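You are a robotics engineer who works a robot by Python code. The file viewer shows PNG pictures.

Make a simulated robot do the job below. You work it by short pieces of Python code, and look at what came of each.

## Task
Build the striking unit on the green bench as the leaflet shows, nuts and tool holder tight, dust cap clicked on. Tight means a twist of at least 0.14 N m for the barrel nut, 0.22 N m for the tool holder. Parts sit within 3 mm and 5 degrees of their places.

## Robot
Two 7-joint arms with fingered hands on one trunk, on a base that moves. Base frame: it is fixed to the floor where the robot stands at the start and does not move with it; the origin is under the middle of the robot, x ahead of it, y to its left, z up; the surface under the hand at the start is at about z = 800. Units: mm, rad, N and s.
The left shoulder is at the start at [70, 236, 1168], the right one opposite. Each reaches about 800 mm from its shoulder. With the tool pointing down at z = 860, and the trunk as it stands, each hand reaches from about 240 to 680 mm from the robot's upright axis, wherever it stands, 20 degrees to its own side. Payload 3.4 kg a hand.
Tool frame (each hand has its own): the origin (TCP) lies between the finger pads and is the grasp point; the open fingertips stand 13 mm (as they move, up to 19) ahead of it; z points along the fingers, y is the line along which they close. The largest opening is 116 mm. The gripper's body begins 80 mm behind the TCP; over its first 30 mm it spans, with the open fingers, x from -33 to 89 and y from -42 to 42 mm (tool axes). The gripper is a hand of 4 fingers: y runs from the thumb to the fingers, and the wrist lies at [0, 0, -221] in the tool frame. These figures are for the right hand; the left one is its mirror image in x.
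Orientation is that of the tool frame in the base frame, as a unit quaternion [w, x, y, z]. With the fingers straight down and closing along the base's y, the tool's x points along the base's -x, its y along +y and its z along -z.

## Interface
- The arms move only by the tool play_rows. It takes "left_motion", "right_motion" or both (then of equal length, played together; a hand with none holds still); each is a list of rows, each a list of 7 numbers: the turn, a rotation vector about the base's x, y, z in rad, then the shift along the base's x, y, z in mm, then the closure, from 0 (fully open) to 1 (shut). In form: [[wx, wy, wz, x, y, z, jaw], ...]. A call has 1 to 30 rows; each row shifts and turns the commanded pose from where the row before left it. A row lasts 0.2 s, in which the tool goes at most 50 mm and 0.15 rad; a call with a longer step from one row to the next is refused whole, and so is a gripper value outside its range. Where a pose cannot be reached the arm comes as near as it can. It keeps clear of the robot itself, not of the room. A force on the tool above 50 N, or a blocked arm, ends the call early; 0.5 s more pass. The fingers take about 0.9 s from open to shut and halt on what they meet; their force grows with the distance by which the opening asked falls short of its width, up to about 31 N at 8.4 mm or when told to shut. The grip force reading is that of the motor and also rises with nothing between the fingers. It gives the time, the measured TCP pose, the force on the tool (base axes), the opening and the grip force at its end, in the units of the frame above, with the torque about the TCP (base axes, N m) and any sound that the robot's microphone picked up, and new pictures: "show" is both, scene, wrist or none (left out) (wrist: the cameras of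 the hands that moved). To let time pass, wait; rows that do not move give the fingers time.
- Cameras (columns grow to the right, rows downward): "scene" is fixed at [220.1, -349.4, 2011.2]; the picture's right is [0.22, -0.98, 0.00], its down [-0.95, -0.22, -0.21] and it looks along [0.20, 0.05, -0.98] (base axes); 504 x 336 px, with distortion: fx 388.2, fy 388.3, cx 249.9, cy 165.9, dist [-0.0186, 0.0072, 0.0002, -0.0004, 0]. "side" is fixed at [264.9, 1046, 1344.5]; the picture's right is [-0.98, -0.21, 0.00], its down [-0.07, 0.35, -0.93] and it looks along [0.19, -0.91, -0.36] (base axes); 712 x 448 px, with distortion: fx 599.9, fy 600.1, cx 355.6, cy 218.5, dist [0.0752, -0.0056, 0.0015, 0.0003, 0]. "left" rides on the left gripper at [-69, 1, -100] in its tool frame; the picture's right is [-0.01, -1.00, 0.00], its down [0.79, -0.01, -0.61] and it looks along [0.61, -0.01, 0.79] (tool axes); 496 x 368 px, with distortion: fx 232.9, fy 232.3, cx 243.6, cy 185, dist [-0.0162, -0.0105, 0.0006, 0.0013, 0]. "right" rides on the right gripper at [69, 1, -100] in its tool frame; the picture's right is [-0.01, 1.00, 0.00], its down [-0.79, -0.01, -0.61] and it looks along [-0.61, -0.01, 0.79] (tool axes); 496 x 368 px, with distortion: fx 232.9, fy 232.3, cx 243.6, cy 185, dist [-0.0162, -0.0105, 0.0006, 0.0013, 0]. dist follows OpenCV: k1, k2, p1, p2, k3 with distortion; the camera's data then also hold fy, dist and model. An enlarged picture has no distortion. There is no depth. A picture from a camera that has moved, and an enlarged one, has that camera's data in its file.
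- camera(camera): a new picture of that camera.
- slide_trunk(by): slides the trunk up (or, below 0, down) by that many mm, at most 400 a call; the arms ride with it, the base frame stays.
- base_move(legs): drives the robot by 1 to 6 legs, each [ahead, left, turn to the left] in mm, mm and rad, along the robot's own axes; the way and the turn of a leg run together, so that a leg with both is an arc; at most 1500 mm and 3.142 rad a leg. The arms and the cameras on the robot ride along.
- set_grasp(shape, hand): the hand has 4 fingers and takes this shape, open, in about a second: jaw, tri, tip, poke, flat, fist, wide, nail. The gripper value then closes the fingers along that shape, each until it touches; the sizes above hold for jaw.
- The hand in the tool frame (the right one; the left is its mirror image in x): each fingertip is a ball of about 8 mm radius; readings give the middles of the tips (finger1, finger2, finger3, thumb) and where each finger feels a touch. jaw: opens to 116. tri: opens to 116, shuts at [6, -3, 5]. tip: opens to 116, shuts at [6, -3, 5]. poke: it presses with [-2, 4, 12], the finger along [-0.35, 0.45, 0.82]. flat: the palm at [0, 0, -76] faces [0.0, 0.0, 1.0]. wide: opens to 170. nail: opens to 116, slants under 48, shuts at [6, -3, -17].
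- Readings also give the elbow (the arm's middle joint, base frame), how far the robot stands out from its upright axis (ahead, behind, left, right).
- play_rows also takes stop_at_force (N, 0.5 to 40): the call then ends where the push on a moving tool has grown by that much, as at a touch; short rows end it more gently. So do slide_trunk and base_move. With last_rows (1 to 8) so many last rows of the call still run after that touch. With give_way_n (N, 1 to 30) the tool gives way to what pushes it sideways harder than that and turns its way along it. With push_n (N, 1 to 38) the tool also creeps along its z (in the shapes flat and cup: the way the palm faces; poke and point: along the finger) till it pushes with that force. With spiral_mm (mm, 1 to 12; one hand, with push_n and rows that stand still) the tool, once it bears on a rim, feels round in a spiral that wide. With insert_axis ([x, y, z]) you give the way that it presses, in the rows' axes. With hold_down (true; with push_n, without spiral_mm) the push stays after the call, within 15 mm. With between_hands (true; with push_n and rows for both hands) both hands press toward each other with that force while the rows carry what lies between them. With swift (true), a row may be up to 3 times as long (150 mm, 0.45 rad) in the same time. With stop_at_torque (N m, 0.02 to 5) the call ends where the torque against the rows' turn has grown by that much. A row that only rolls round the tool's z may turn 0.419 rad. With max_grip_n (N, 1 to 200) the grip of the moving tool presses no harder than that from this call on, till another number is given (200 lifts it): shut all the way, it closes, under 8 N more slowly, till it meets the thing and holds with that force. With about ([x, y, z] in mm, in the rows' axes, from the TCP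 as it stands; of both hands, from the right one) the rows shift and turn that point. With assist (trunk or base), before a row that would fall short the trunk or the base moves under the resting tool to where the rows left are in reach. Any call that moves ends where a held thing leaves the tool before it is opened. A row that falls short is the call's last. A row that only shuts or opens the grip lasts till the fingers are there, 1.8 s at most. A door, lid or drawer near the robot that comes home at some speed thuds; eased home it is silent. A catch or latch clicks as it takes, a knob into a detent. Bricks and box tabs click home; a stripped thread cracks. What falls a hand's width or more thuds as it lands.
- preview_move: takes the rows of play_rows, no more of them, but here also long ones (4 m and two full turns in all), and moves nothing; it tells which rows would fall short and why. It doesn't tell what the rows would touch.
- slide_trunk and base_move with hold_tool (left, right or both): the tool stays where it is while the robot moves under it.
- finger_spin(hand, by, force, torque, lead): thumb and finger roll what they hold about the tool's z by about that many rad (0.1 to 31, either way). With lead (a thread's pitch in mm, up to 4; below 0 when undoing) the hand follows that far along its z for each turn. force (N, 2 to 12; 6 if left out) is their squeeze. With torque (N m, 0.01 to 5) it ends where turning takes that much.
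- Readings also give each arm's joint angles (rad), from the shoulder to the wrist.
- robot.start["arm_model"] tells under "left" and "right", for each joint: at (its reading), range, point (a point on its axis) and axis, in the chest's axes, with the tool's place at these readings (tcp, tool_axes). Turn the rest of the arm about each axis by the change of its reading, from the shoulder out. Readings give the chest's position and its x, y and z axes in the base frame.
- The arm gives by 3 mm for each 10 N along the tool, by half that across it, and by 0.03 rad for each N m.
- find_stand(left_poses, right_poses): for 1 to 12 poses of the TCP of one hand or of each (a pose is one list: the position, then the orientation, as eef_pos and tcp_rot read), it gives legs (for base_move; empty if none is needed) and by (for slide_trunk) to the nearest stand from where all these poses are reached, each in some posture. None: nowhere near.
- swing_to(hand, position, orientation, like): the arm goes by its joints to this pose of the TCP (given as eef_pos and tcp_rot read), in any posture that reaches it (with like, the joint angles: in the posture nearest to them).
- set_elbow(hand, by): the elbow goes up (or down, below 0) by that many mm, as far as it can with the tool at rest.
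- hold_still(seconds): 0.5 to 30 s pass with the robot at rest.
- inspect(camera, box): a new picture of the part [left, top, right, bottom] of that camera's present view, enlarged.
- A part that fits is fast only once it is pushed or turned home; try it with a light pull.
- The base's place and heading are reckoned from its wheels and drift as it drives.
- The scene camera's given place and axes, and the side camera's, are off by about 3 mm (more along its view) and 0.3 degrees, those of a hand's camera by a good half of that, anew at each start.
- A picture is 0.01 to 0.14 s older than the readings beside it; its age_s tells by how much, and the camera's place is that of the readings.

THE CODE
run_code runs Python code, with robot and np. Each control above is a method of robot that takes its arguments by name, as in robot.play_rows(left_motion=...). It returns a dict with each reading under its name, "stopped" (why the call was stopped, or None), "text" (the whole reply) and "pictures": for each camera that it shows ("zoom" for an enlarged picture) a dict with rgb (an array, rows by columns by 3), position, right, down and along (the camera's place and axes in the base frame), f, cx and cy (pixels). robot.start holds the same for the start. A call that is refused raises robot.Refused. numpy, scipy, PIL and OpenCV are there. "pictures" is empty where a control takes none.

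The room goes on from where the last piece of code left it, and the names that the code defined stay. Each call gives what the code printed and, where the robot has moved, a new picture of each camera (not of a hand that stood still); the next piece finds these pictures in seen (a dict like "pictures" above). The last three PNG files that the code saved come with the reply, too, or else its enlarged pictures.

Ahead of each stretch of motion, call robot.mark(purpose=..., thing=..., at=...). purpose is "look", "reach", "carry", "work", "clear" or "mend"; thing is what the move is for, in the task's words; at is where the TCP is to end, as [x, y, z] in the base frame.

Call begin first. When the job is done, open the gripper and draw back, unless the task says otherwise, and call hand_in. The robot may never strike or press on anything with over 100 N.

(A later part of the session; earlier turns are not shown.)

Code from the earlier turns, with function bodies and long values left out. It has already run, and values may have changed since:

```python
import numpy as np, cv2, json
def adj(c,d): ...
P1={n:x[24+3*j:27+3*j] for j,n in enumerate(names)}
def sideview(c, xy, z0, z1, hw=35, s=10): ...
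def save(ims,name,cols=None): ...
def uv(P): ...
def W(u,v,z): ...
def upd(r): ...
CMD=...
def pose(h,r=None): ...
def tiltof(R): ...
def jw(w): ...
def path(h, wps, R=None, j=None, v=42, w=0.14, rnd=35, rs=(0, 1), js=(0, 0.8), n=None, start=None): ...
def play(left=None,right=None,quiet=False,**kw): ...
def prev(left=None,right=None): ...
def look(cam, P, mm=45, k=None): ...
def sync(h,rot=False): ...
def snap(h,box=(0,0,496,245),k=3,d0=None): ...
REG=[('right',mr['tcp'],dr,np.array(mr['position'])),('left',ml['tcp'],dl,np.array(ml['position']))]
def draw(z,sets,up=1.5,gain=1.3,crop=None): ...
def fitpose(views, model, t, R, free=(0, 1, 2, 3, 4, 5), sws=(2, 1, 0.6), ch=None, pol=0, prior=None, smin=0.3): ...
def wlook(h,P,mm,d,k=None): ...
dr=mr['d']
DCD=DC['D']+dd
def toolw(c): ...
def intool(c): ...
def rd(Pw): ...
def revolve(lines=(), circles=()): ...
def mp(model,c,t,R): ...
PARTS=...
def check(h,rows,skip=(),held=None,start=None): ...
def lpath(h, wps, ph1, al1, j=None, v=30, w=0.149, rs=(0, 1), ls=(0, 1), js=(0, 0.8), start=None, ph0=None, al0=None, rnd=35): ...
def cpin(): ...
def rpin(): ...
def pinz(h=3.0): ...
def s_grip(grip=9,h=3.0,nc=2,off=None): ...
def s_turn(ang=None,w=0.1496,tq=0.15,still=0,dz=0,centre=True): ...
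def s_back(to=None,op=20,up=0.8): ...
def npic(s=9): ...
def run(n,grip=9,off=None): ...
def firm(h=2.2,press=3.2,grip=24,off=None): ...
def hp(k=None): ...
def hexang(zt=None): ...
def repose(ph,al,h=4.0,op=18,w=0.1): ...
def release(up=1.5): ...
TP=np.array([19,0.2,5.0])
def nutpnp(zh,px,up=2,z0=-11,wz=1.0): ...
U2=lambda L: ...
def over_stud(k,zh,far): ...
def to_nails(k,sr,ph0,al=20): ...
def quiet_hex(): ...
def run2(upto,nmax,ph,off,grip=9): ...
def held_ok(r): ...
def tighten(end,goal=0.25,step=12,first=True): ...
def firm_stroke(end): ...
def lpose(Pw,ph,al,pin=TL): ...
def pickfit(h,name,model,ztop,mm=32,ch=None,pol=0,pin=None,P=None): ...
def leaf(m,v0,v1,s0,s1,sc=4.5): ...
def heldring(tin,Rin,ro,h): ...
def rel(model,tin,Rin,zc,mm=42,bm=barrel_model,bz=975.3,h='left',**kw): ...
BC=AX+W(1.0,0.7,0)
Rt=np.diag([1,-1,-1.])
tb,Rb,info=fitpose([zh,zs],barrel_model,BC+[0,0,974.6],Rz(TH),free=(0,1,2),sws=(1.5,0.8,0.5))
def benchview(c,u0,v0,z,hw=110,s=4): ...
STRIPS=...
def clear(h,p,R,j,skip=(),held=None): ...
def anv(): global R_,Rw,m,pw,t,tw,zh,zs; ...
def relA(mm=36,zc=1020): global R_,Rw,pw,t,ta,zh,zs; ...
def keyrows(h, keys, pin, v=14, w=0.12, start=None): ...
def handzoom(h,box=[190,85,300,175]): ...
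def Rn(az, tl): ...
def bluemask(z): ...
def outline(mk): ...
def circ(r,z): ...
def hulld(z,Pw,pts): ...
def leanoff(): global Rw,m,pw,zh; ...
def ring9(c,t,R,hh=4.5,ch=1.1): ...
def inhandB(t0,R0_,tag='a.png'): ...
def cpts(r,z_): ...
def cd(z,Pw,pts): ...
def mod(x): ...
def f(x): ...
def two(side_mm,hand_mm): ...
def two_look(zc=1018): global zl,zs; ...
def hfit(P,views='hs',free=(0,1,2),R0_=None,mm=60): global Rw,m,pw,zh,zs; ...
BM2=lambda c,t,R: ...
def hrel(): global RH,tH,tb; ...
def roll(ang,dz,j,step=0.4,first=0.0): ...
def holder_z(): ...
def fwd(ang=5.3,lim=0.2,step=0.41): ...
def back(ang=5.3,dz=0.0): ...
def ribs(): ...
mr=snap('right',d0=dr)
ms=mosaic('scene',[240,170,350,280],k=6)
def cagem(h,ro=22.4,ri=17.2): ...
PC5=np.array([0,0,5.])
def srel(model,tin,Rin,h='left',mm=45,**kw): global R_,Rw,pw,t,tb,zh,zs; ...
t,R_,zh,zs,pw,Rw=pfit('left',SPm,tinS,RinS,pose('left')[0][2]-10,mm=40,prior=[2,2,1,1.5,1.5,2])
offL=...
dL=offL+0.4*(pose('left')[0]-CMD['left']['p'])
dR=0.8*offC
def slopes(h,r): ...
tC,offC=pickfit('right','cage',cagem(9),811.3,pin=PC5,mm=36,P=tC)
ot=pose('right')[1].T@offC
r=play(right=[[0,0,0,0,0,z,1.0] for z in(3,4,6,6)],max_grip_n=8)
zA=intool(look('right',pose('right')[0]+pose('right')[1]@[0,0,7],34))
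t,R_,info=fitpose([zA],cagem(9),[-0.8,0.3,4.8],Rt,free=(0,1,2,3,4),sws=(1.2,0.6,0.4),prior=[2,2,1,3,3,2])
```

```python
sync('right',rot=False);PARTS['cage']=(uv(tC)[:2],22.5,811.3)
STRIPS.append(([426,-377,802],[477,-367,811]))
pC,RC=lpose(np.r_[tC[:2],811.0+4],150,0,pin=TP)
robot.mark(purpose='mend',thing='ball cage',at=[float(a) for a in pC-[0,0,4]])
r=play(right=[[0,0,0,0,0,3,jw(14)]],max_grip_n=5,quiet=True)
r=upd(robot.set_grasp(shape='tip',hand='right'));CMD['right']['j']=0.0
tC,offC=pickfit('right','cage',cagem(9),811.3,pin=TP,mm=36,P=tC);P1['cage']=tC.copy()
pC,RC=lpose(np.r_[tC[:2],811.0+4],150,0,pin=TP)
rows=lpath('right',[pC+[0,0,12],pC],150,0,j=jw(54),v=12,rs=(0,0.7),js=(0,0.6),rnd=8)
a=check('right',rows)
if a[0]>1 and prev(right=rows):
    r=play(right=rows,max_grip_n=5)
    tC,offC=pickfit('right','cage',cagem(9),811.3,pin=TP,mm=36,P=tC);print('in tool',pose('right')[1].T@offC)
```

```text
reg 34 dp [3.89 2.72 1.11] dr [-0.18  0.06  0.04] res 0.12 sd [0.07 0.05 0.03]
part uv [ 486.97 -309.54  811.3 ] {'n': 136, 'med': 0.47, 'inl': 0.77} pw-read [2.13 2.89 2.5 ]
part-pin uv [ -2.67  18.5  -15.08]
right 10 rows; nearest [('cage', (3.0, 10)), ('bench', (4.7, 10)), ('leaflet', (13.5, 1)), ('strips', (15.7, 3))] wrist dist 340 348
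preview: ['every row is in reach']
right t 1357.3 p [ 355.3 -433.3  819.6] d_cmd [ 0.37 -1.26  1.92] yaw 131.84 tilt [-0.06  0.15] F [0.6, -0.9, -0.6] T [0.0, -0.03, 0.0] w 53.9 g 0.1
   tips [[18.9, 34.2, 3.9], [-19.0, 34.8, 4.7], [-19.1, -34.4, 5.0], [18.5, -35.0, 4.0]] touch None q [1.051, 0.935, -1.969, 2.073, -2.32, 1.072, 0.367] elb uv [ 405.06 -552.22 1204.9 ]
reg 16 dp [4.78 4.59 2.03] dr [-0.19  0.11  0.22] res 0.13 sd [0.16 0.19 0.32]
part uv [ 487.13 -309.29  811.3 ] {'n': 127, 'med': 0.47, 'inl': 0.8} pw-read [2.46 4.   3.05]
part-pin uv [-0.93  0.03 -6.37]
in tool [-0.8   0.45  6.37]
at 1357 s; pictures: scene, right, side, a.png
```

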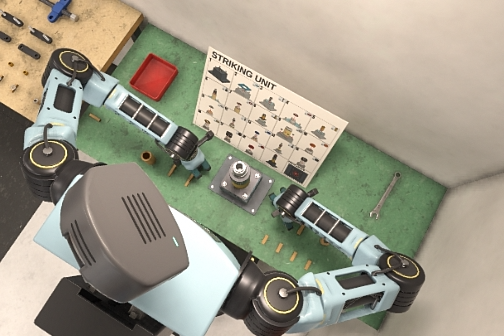

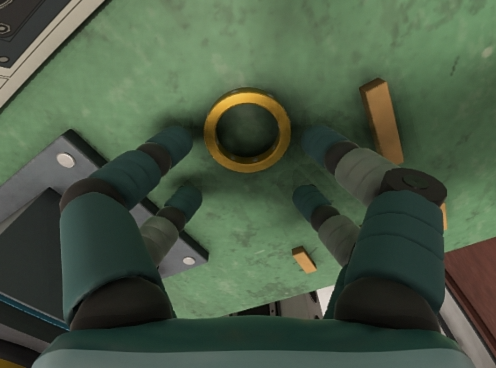

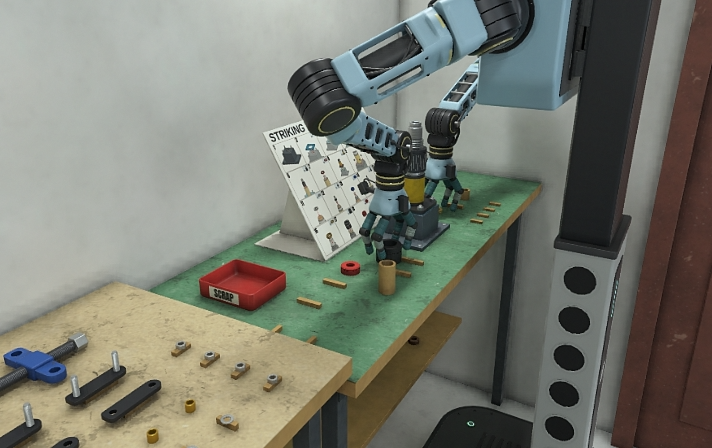

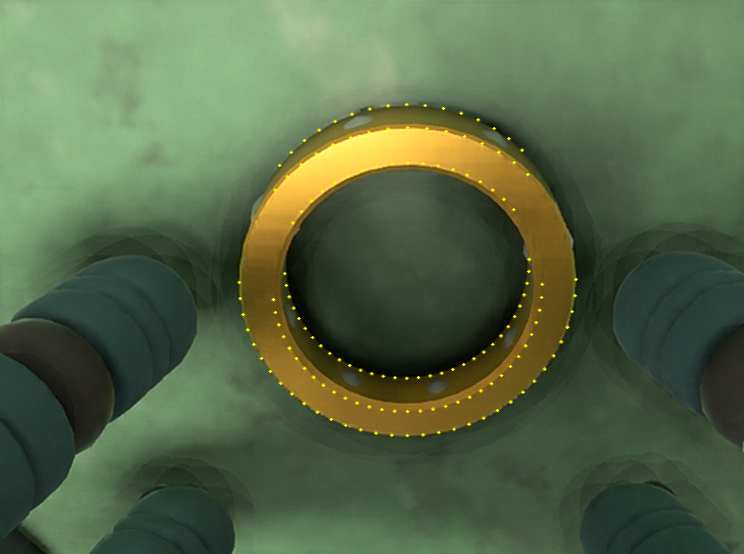

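```python
d=0.8*offC
r=play(right=[[0,0,0,d[0]/2,d[1]/2,-2.5,jw(52)],[0,0,0,d[0]/2,d[1]/2,-2.0,jw(50)]]+[[0,0,0,0,0,0,jw(50)]]*3,push_n=5,max_grip_n=5);sync('right')
tC,offC=pickfit('right','cage',cagem(9),811.3,pin=TP,mm=36,P=tC);ot=pose('right')[1].T@offC;print('in tool',ot)
if abs(ot[0])<1.3:
    r=play(right=[[0,0,0,0,0,0,1.0]]*10,push_n=6,max_grip_n=5);sync('right');print(slopes('right',r))
    tC,offC=pickfit('right','cage',cagem(9),811.3,pin=TP,mm=36,P=tC);ot=pose('right')[1].T@offC;print('in tool',ot)
```

```text
left_mean force: [-0.19, 0.09, 0.24]
right_mean force: [0.36, 0.5, 6.12]
right t 1358.9 p [ 355.1 -431.2  813.7] d_cmd [0.87 0.59 0.52] yaw 131.84 tilt [ 0. -0.] F [0.1, 0.4, 6.8] T [-0.08, 0.02, 0.01] w 49.1 g 0.0
   tips [[18.9, 31.5, 4.8], [-18.6, 33.2, 5.4], [-19.6, -33.0, 4.8], [19.1, -33.2, 4.3]] touch [[19.2, 34.4, 14.4], [-17.3, 35.5, 14.3], [-18.0, -35.9, 14.3], [18.4, -36.2, 14.3]] q [1.037, 0.923, -1.969, 2.053, -2.33, 1.061, 0.368] elb uv [ 407.32 -550.76 1199.7 ]
reg 11 dp [4.25 5.58 0.67] dr [-0.49  0.08  0.17] res 0.10 sd [0.28 0.29 0.32]
part uv [ 487.09 -309.29  811.3 ] {'n': 133, 'med': 0.39, 'inl': 0.83} pw-read [2.49 2.73 3.22]
part-pin uv [-0.57 -0.66 -0.74]
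in tool [-0.15  0.86  0.74]
left_mean force: [-0.02, 0.05, -0.03]
right_mean force: [-1.08, -0.34, 5.97]
right t 1361.6 p [ 353.8 -431.6  814.3] d_cmd [-1.3 -0.4  0.6] yaw 131.95 tilt [0.09 0.21] F [-0.9, -0.7, 4.7] T [-0.03, 0.08, -0.02] w 26.2 g 5.1
   tips [[18.6, 29.7, 5.5], [-19.0, 8.2, 5.3], [-18.2, -5.2, 4.7], [19.7, -27.3, 4.9]] touch [[18.9, 26.7, 8.1], None, None, [18.7, -21.9, 5.0]] q [1.037, 0.927, -1.969, 2.054, -2.328, 1.059, 0.365] elb uv [ 400.62 -551.13 1197.2 ]
[41, None, None, 1]
few matches 1
Traceback (most recent call last):
  File "code293", line 6, in <module>
    tC,offC=pickfit('right','cage',cagem(9),811.3,pin=TP,mm=36,P=tC);ot=pose('right')[1].T@offC;print('in tool',ot)
            ~~~~~~~^^^^^^^^^^^^^^^^^^^^^^^^^^^^^^^^^^^^^^^^^^^^^^^^^
  File "code200", line 7, in pickfit
    m=snap(h,(0,0,496,245),d0=dr if h=='right' else dl);pw,Rw=toolw(adj(m,m['d']));P=np.r_[(P1[name] if P is None else P)[:2],ztop]
                                                                          ~^^^^^
KeyError: 'd'
at 1362 s; pictures: scene, right, side, a.png
```

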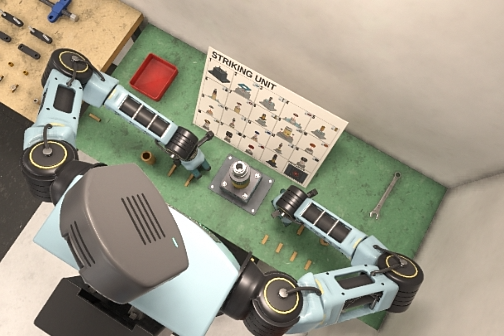

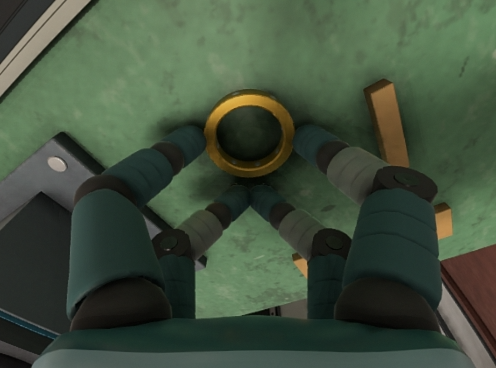

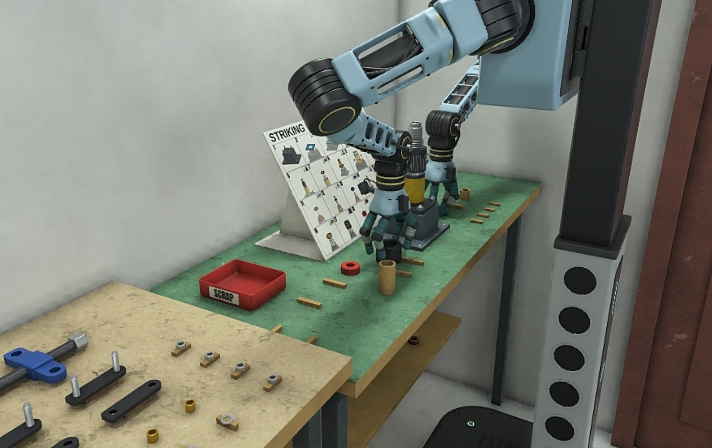

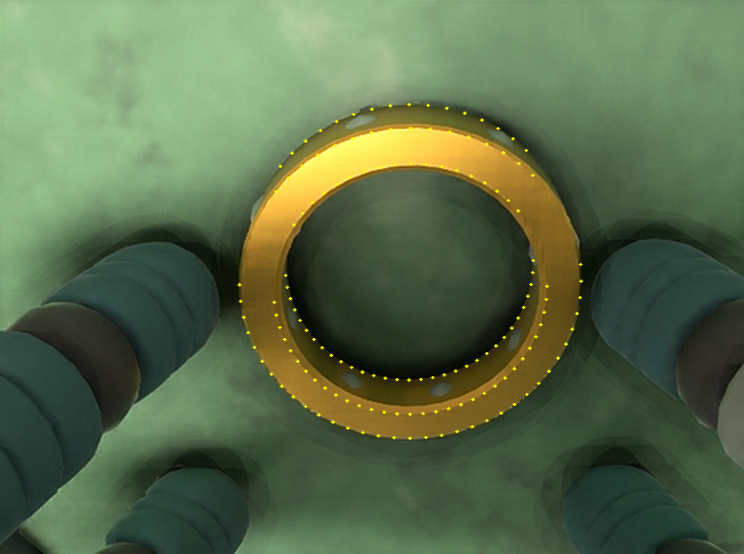

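```python
PARTS.pop('cage',None)
robot.mark(purpose='carry',thing='ball cage',at=[float(a) for a in pose('right')[0]+[0,0,13]])
r=play(right=[[0,0,0,0,0,z,1.0] for z in(1.5,2.5,4,4,2)],max_grip_n=5);print(slopes('right',r))
zA=intool(look('right',pose('right')[0]+pose('right')[1]@[19,0,7],34))
t,R_,info=fitpose([zA],cagem(9),[18.9,0.8,5.5],Rt,free=(0,1,2,3,4),sws=(1.2,0.6,0.4),prior=[2,2,1,3,3,2]);print(t,np.degrees(R_[:2,2]),info)
save([draw(zA,[mp(cagem(9),zA,t,R_)],up=1.8)],'a.png')
```

```text
right t 1363.1 p [ 354.5 -432.6  826.5] d_cmd [ 0.7 -1.  -1.8] yaw 131.84 tilt [0.29 0.37] F [0.5, 0.4, -0.8] T [0.0, 0.05, 0.0] w 26.4 g 4.9
   tips [[18.6, 29.7, 5.5], [-19.5, 7.4, 3.7], [-18.8, -3.9, 4.1], [19.4, -26.5, 3.3]] touch [[18.7, 24.0, 4.6], None, None, [17.7, -21.3, 5.1]] q [1.052, 0.951, -1.958, 2.1, -2.321, 1.086, 0.368] elb uv [ 400.58 -559.86 1204.2 ]
[-9, None, None, 18]
[18.78  1.92  5.5 ] [-0.16  0.58] {'n': 126, 'med': 0.31, 'inl': 0.91}
at 1363 s; pictures: scene, right, side, a.png
```

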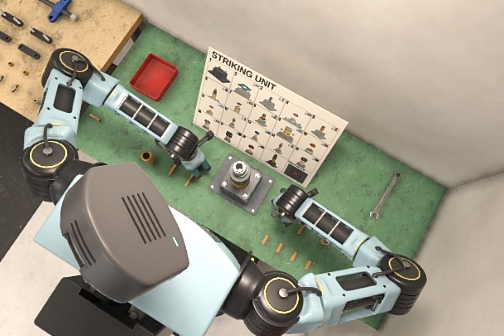

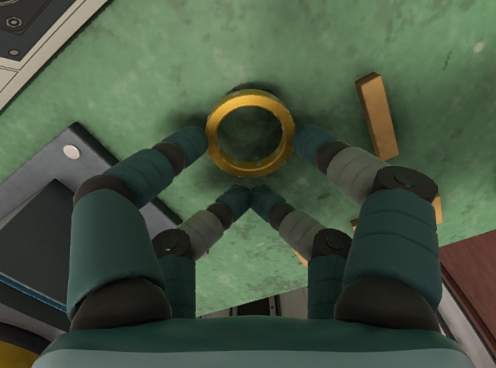

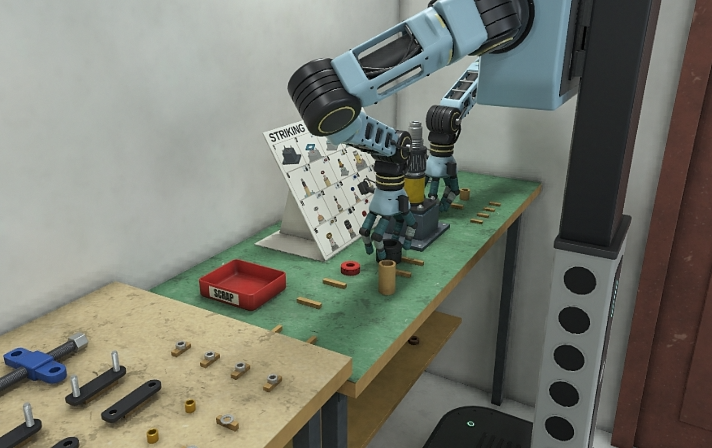

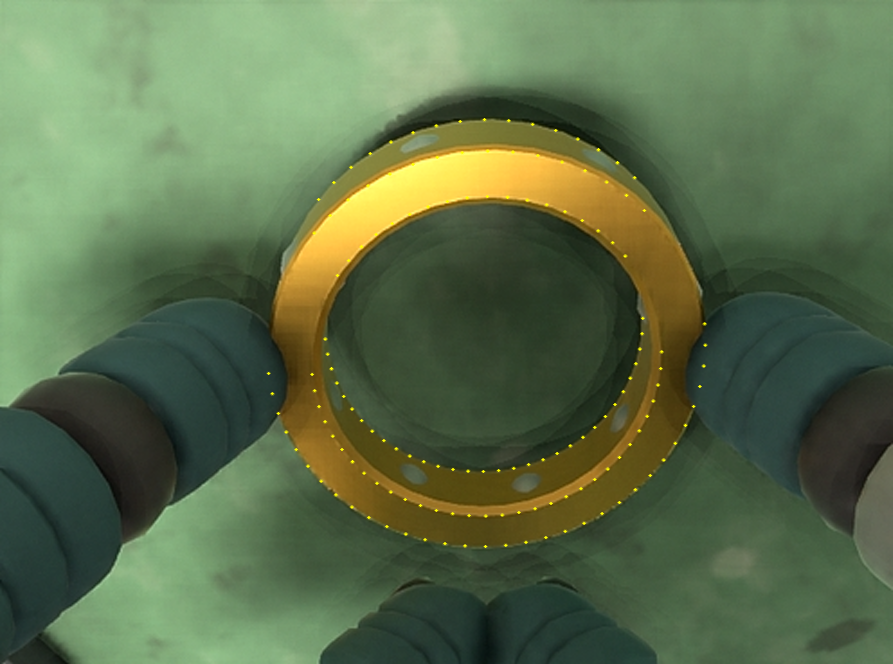

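```python
mr=snap('right',box=(0,0,496,300),d0=dr);dd_=mr.get('d',REG[-1][2]);pw,Rw=toolw(adj(mr,dd_));print(pw-pose('right')[0])
z_=wlook('right',W(451,-372,810),45,dd_);zs=wlook('side',W(440,-372,808),30,DCD)
save([benchview(z_,451,-372,812,hw=32,s=9),benchview(ms,451,-372,812,hw=32,s=9),sideview(zs,W(426.5,-372,0)[:2],795,825,hw=25,s=14)],'a.png')
```

```text
reg 27 dp [5.64 4.32 1.04] dr [-0.13  0.16  0.17] res 0.08 sd [0.06 0.06 0.08]
[2.27 4.14 2.66]
at 1363 s; pictures: none, as the robot has not moved
```

```python
save([benchview(z_,451,-372,812,hw=32,s=9),benchview(ms,451,-372,812,hw=32,s=9),sideview(zs,W(426.5,-372,0)[:2],795,825,hw=22,s=14)],'a.png')
```

```text
at 1363 s; pictures: a.png
```

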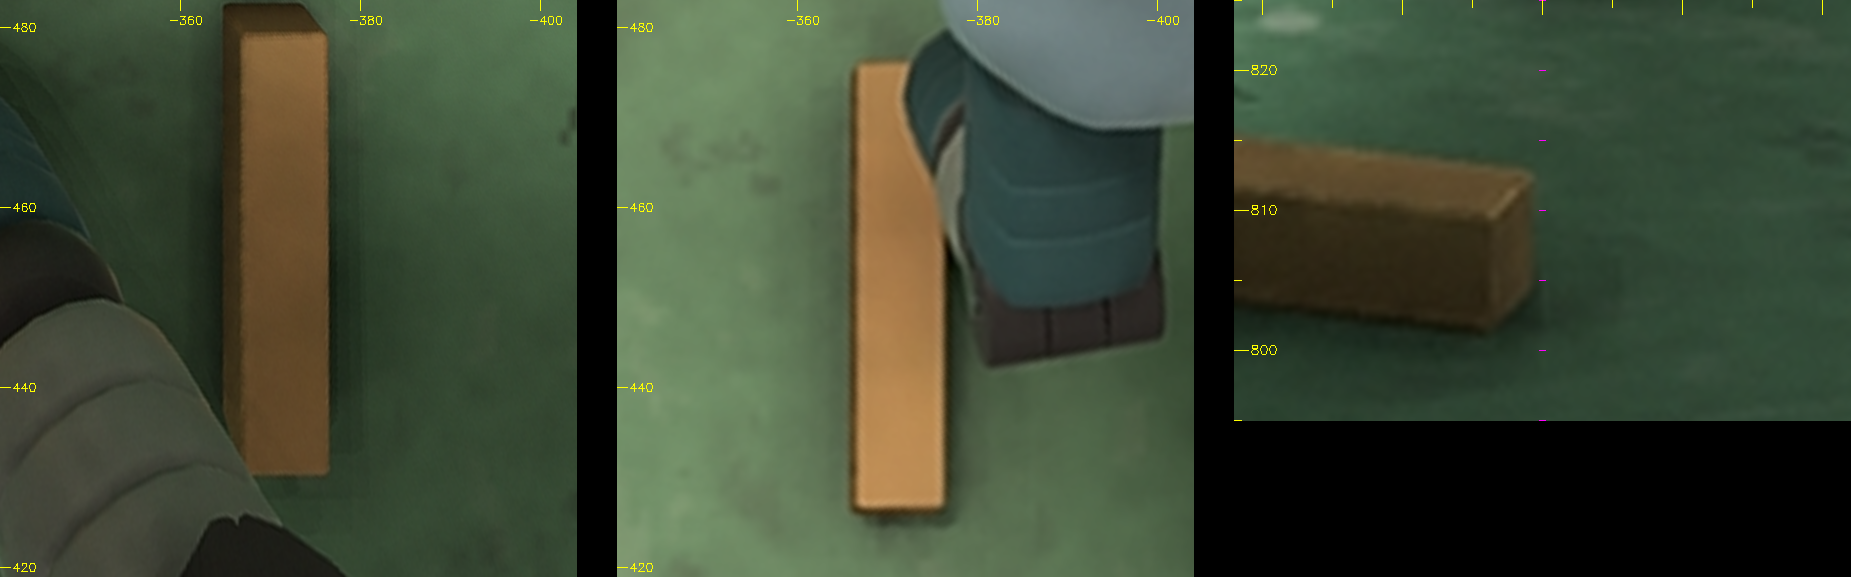

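```python
tinC=t.copy();RinC=R_.copy();now=uv(pw+Rw@tinC);print(now)
STRIPS[-1]=([428.5,-377,802],[479,-366.5,810.8])
rows=keyrows('right',[((454-now[0])*0.5,(-371.7-now[1])*0.5,2.5,150,0,1),(454-now[0],-371.7-now[1],-1.0,150,0,1)],tinC,v=14)
check('right',rows)
r=play(right=rows,max_grip_n=5)
def cagepos():
    global mr,pw,Rw,zh,t,R_
    mr=snap('right',box=(0,0,496,300),d0=dr);dd_=mr.get('d',REG[-1][2]);pw,Rw=toolw(adj(mr,dd_))
    zh=wlook('right',pw+Rw@tinC,38,dd_)
    t,R_,info=fitpose([zh],cagem(9),pw+Rw@tinC,Rw@RinC,free=(0,1,2,3,4),sws=(1.5,0.8,0.4),prior=[2,2,1,3,3,2]);print('cage',uv(t),tiltof(R_),info,'in tool',Rw.T@(t-pw))
    SP=np.array([W(u,v,810.8) for u in np.arange(429,479.5,2.5) for v in(-376.7,-366.7)])
    save([draw(zh,[mp(cagem(9),zh,t,R_),SP],up=2)],'a.png')
cagepos()
```

```text
[ 485.83 -310.17  823.67]
right 7 rows; nearest [('strips', (5.6, 7)), ('bench', (14.4, 7)), ('astand', (36.5, 7)), ('base', (46.2, 1))] wrist dist 316 336
right t 1365.0 p [ 306.6 -481.1  824.4] d_cmd [ 1.89 -0.62 -2.9 ] yaw 131.74 tilt [0.29 0.37] F [-0.6, -0.6, 0.0] T [0.01, 0.02, 0.02] w 26.5 g 5.3
   tips [[18.6, 29.7, 5.5], [-19.5, 7.4, 3.7], [-18.8, -3.9, 4.1], [19.4, -26.5, 3.3]] touch [[19.3, 24.5, 4.5], None, None, [17.7, -21.0, 4.9]] q [1.026, 1.194, -2.011, 2.187, -2.4, 0.991, 0.265] elb uv [ 352.57 -595.19 1229.6 ]
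reg 11 dp [5.57 3.97 0.21] dr [-0.1  -0.03  0.06] res 0.07 sd [0.05 0.04 0.03]
cage [ 454.88 -371.57  822.42] [-0.94 -0.32] {'n': 132, 'med': 0.34, 'inl': 0.9} in tool [18.8   1.87  5.55]
at 1365 s; pictures: scene, right, side, a.png
```

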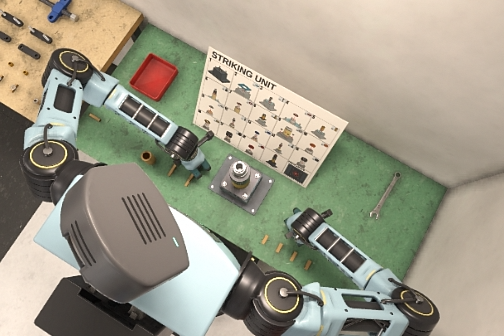

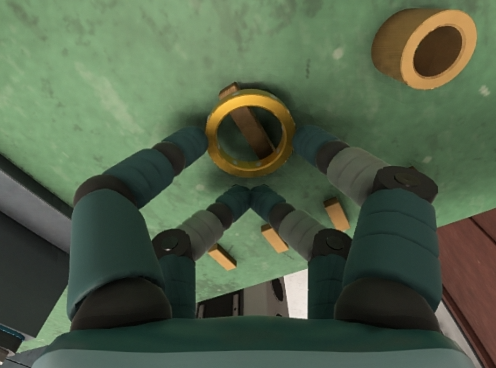

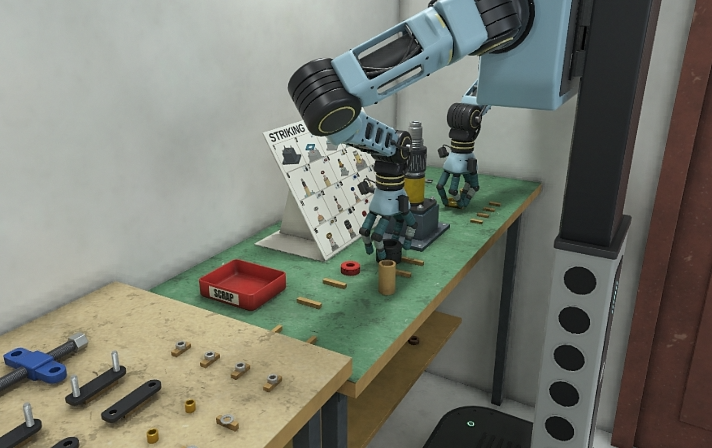

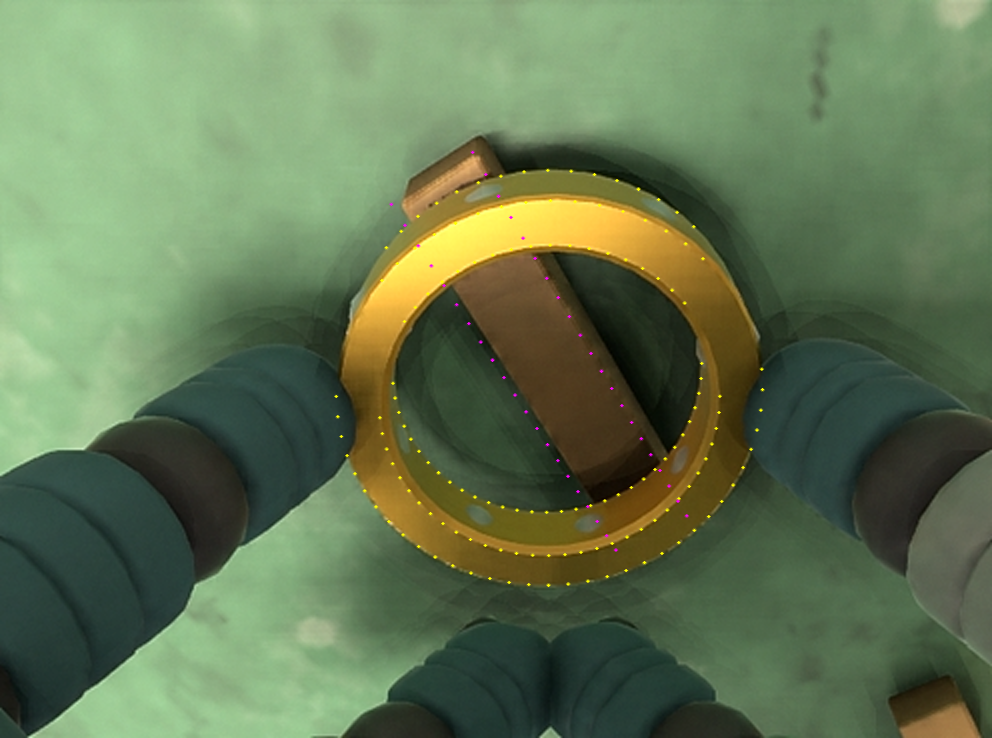

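```python
d=W(-0.8,-0.9,0)
r=play(right=[[0,0,0,d[0],d[1],-1.0,1],[0,0,0,0,0,-1.0,1],[0,0,0,0,0,-0.8,1]],max_grip_n=5)
cagepos()
if t[2]<821.0 and abs(uv(t)[1]+372.6)<2:
    d=Rw@[0,1.6,4.0]
    r=play(right=[[0,0,0,0,0,0,jw(45)],[0,0,0,0,0,0,jw(52)],[0,0,0,*(d/2),jw(52)],[0,0,0,*(d/2),jw(52)]],max_grip_n=10)
    tinC=np.array([18.8,0.3,1.5]);cagepos()
```

```text
right t 1365.9 p [ 304.7 -482.1  823.7] d_cmd [ 1.03 -1.01 -0.8 ] yaw 131.84 tilt [0.29 0.37] F [-0.1, -0.3, -0.2] T [0.01, 0.0, -0.02] w 26.5 g 5.1
   tips [[18.6, 29.7, 5.5], [-19.5, 7.4, 3.7], [-18.8, -3.9, 4.1], [19.4, -26.5, 3.3]] touch [[18.9, 24.4, 5.0], None, None, [18.1, -21.0, 5.2]] q [1.021, 1.196, -2.012, 2.183, -2.409, 0.984, 0.265] elb uv [ 354.59 -595.91 1228.  ]
reg 9 dp [4.81 4.09 2.08] dr [-0.15  0.09  0.06] res 0.05 sd [0.06 0.04 0.03]
cage [ 453.5  -373.05  820.28] [-0.95 -0.63] {'n': 130, 'med': 0.38, 'inl': 0.93} in tool [18.84  1.93  5.48]
right t 1367.7 p [ 303.2 -484.   818.6] d_cmd [ 0.69 -1.85 -1.89] yaw 131.84 tilt [0.29 0.37] F [0.3, -0.3, 0.2] T [0.01, 0.04, -0.02] w 51.7 g 0.1
   tips [[18.7, 34.3, 4.5], [-19.9, 33.4, 4.8], [-18.9, -33.9, 4.7], [19.3, -34.4, 5.0]] touch None q [1.012, 1.189, -2.014, 2.169, -2.416, 0.974, 0.267] elb uv [ 353.24 -595.3  1223.8 ]
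reg 23 dp [4.56 2.95 1.03] dr [-0.05  0.12  0.14] res 0.11 sd [0.06 0.05 0.04]
cage [ 453.17 -373.17  819.99] [-0.36 -0.09] {'n': 117, 'med': 0.41, 'inl': 0.87} in tool [18.59  1.06  1.22]
at 1368 s; pictures: scene, right, side, a.png
```

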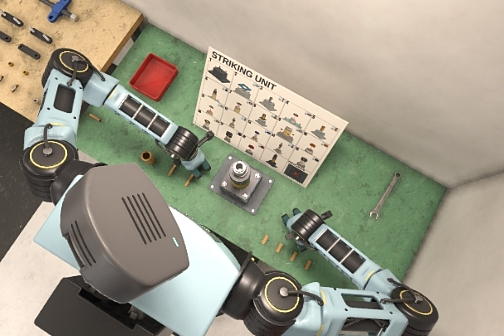

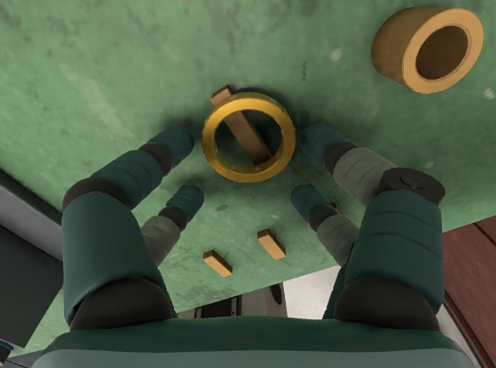

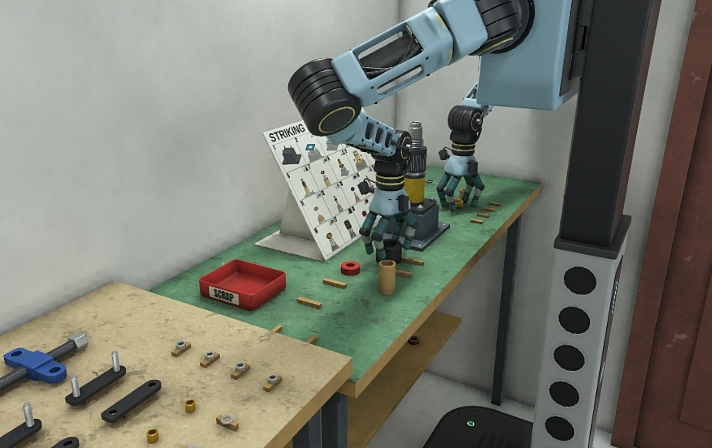

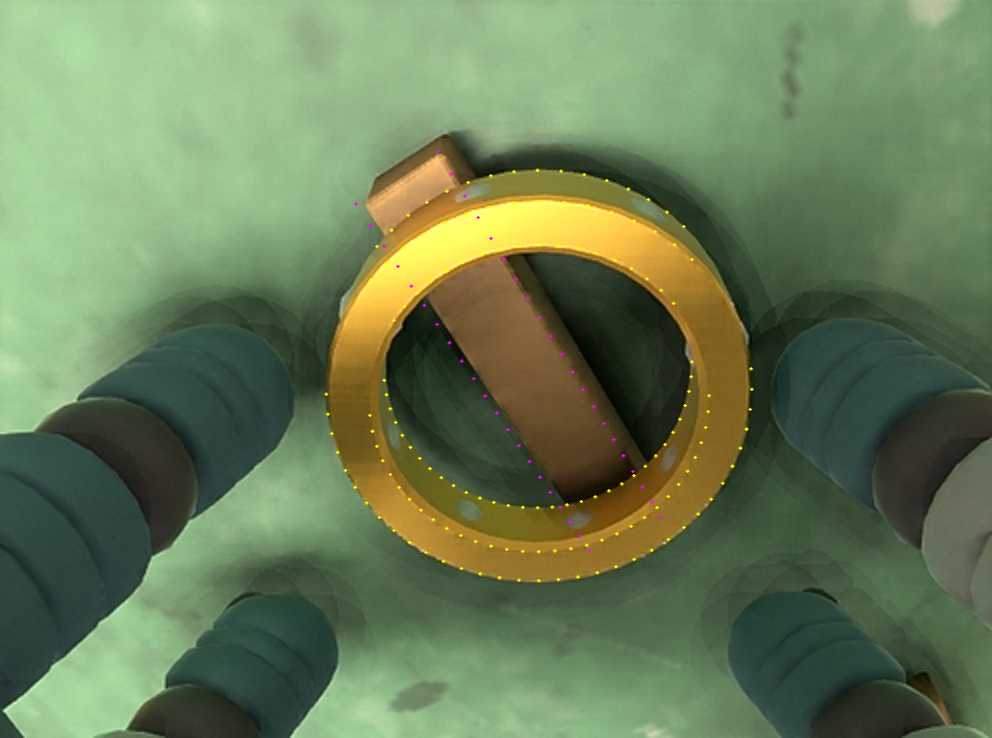

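```python
d=Rw@[0,0.6,0.6]
r=play(right=[[0,0,0,*d,jw(48)]]+[[0,0,0,0,0,0,1.0]]*5,max_grip_n=10)
if r['right_grasp_force']<8: r=play(right=[[0,0,0,0,0,0,1.0]]*3,max_grip_n=10)
if r['right_grasp_force']>8:
    robot.mark(purpose='carry',thing='ball cage',at=[float(a) for a in lpose(BC+[0,0,1043],150,0,pin=np.array([18.7,0.5,0.5]))[0]])
    r=play(right=[[0,0,0,0,0,z,1.0] for z in(3,8,10,6)],max_grip_n=10);print(slopes('right',r))
    tinC=np.array([18.7,0.5,0.5]);cagepos();tinC=Rw.T@(t-pw);RinC=Rw.T@R_
    p0=CMD['right']['p'];p1,R1=lpose(BC+[0,0,1072.2+10+9],140,0,pin=tinC)
    rows=lpath('right',[p0+W(50,20,80),W(520,-290,1040),p1+W(20,-70,14),p1],140,0,v=30,rnd=70)
    HC=heldring(tinC,RinC,22.5,9);st=dict(CMD['right']);st['j']=jw(40)
    a=check('right',[r_[:6]+[jw(40)] for r_ in rows],held=HC,start=st);check('right',rows[:-1],held=HC);prev(right=rows)
```

```text
left_mean force: [-0.19, -0.23, -0.07]
right_mean force: [-0.02, 0.17, 0.14]
right t 1370.6 p [ 303.3 -483.   817.4] d_cmd [ 1.23 -0.45 -2.49] yaw 131.84 tilt [0.29 0.37] F [0.1, 0.5, 0.5] T [0.0, 0.01, 0.03] w 26.2 g 10.2
   tips [[18.4, 26.9, 4.7], [-18.4, 7.4, 3.4], [-19.1, -3.9, 4.1], [19.0, -28.4, 4.2]] touch [[20.4, 22.2, 4.1], None, None, [17.3, -23.6, 3.9]] q [1.011, 1.187, -2.014, 2.164, -2.416, 0.97, 0.267] elb uv [ 353.66 -596.63 1227.1 ]
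right t 1371.9 p [ 302.9 -482.8  844.3] d_cmd [ 0.83 -0.25 -2.59] yaw 131.84 tilt [0.29 0.37] F [-0.5, -0.5, -0.5] T [-0.02, -0.01, 0.0] w 25.7 g 10.3
   tips [[18.4, 26.9, 4.7], [-18.4, 7.4, 3.4], [-19.1, -3.9, 4.1], [19.0, -28.4, 4.2]] touch [[19.8, 22.7, 4.9], None, None, [18.3, -22.9, 4.1]] q [1.047, 1.25, -1.991, 2.255, -2.381, 1.028, 0.243] elb uv [ 344.8  -602.72 1236.1 ]
[3, None, None, -1]
reg 27 dp [5.16 2.91 0.99] dr [-0.07  0.    0.16] res 0.12 sd [0.06 0.06 0.04]
cage [ 452.97 -371.79  846.62] [-0.66 -0.  ] {'n': 143, 'med': 0.32, 'inl': 0.92} in tool [18.37  0.12  0.04]
right 15 rows; nearest [('tower', (10.2, 13)), ('strips', (34.4, 1)), ('astand', (38.3, 1)), ('bench', (39.2, 1))] wrist dist 269 299
right 14 rows; nearest [('tower', (8.1, 14)), ('strips', (30.4, 1)), ('bench', (39.2, 1)), ('astand', (46.2, 1))] wrist dist 269 297
preview: ['every row is in reach']
at 1372 s; pictures: scene, right, side, a.png
```

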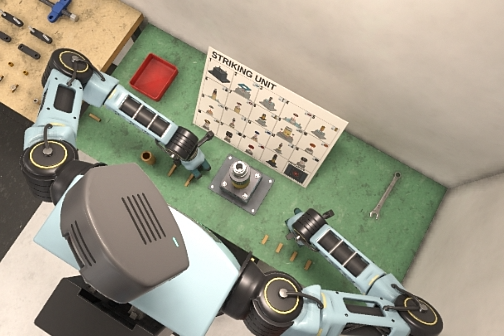

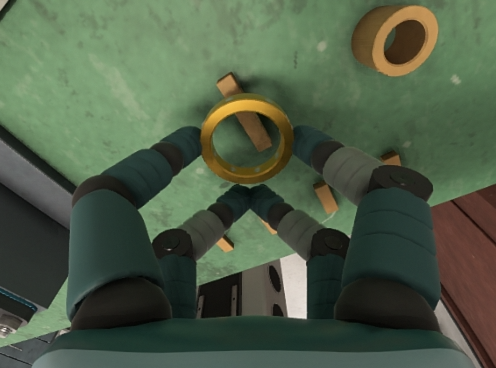

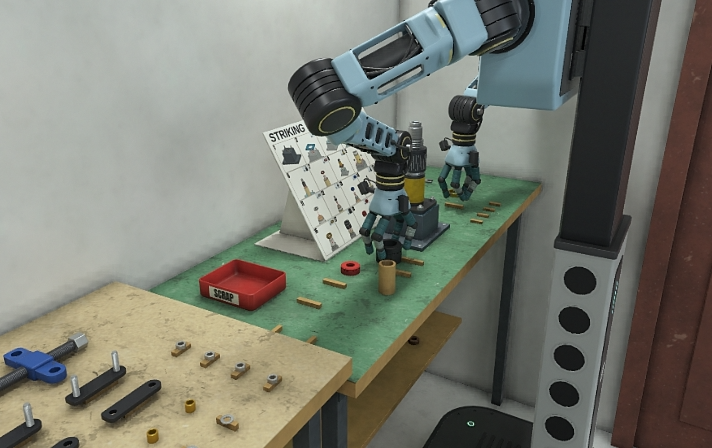

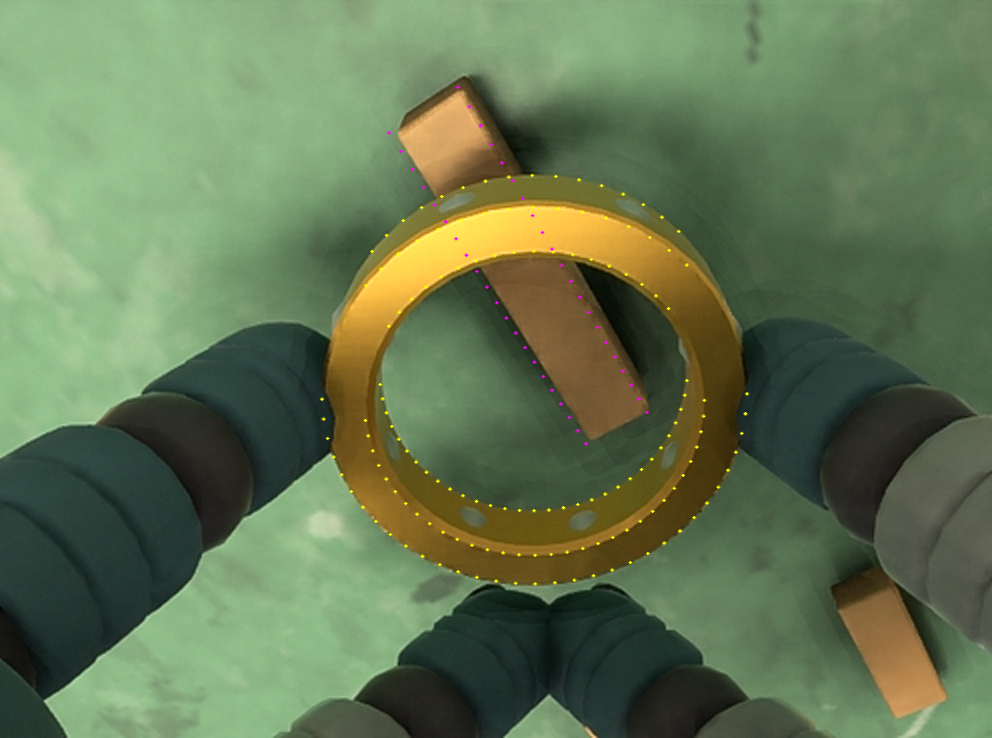

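```python
r=play(right=rows,max_grip_n=10)
if not r['stopped']:
    HT=revolve([(16.25,-34,-14),(28.2,-106,-62)],[(28.2,-58.6,1,'front'),(13,-1.2,1,'back'),(9,-0.5,-1,'front')])
    srel(cagem(9),tinC,RinC,h='right',prior=[2,2,1,2,2,2],use_side=False)
```

```text
right t 1376.1 p [ 399.3 -267.5 1085.7] d_cmd [ 2.16  0.14 -3.22] yaw 122.10 tilt [ 0.36 -0.07] F [-0.2, 0.6, -1.2] T [0.02, -0.01, -0.01] w 25.4 g 9.9
   tips [[18.4, 26.9, 4.7], [-18.4, 7.4, 3.4], [-19.1, -3.9, 4.1], [19.0, -28.4, 4.2]] touch [[18.3, 22.7, 4.9], None, None, [17.6, -21.7, 3.1]] q [1.573, 0.41, -1.567, 2.257, -1.576, 1.574, 0.981] elb uv [ 514.02 -433.82 1308.6 ]
reg 175 dp [ 3.43  3.29 -0.4 ] dr [-0.23  0.1   0.12] res 0.08 sd [0.06 0.04 0.02]
top [   3.28    2.21 1087.71] tilt uv [-0.68  0.16] {'n': 135, 'med': 0.32, 'inl': 0.92} in tool [18.51  0.21  0.14]
holder [  -0.35   -0.56 1072.2 ] {'n': 181, 'med': 0.58, 'inl': 0.71} part-holder [ 2.63  2.07 15.51]
at 1376 s; pictures: scene, right, side, a.png
```

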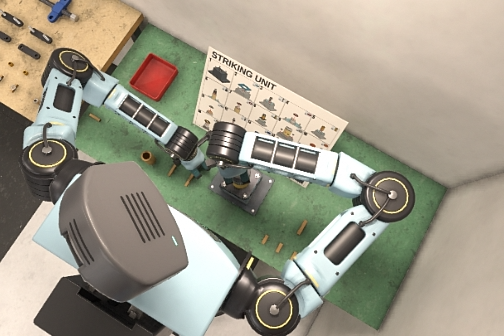

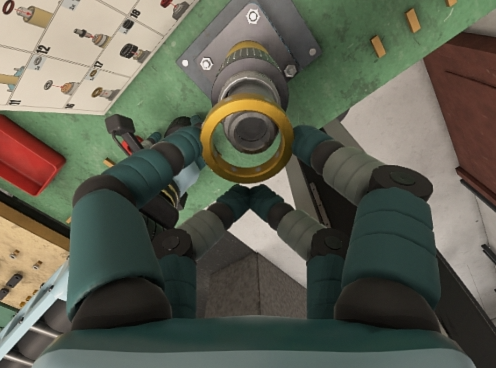

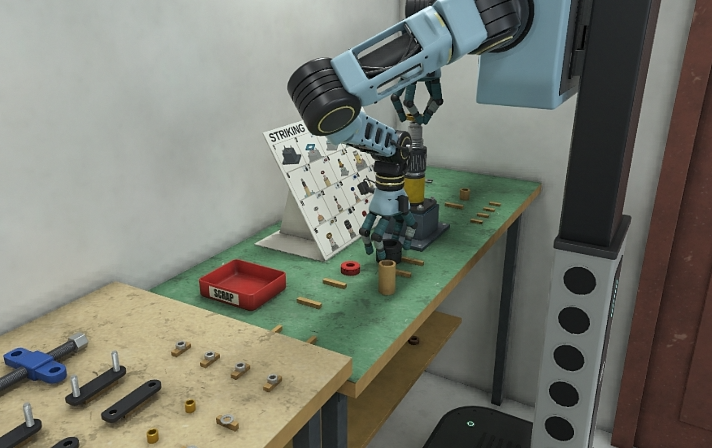

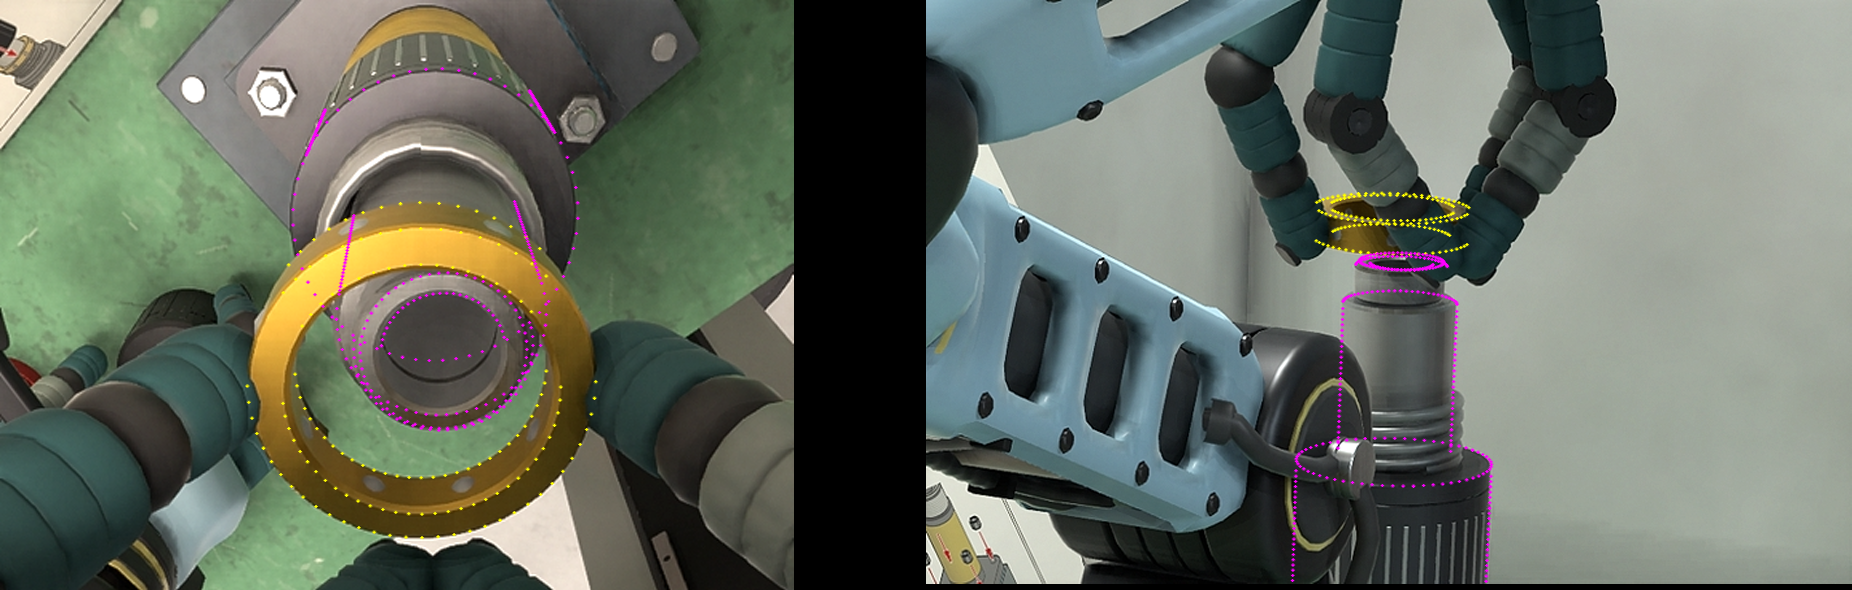

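```python
d=tb-t+0.3*(pose('right')[0]-CMD['right']['p']);d[2]=0
r=play(right=[[0,0,0,d[0]*0.6,d[1]*0.6,-2,1],[0,0,0,d[0]*0.4,d[1]*0.4,-4,1],[0,0,0,0,0,-4.5,1],[0,0,0,0,0,-2.5,1]],max_grip_n=10)
srel(cagem(9),tinC,RinC,h='right',prior=[2,2,1,2,2,2],use_side=False)
```

```text
right t 1377.4 p [ 396.9 -269.3 1073.9] d_cmd [ 2.25 -0.54 -2.02] yaw 122.10 tilt [ 0.2  -0.11] F [0.8, 0.9, 0.3] T [0.01, 0.03, 0.02] w 25.3 g 10.1
   tips [[18.4, 26.9, 4.7], [-18.4, 7.4, 3.4], [-19.1, -3.9, 4.1], [19.0, -28.4, 4.2]] touch [[19.9, 22.1, 4.7], None, None, [17.8, -21.8, 3.8]] q [1.553, 0.419, -1.597, 2.269, -1.613, 1.557, 0.986] elb uv [ 514.42 -438.   1299.9 ]
reg 170 dp [4.23 3.15 1.07] dr [-0.2   0.1   0.09] res 0.08 sd [0.05 0.04 0.02]
top [   0.92   -0.54 1075.23] tilt uv [-0.72 -0.09] {'n': 138, 'med': 0.32, 'inl': 0.96} in tool [18.5   0.26  0.19]
holder [  -0.16   -0.47 1072.2 ] {'n': 187, 'med': 0.61, 'inl': 0.68} part-holder [ 0.08 -0.76  3.03]
at 1377 s; pictures: scene, right, side, a.png
```

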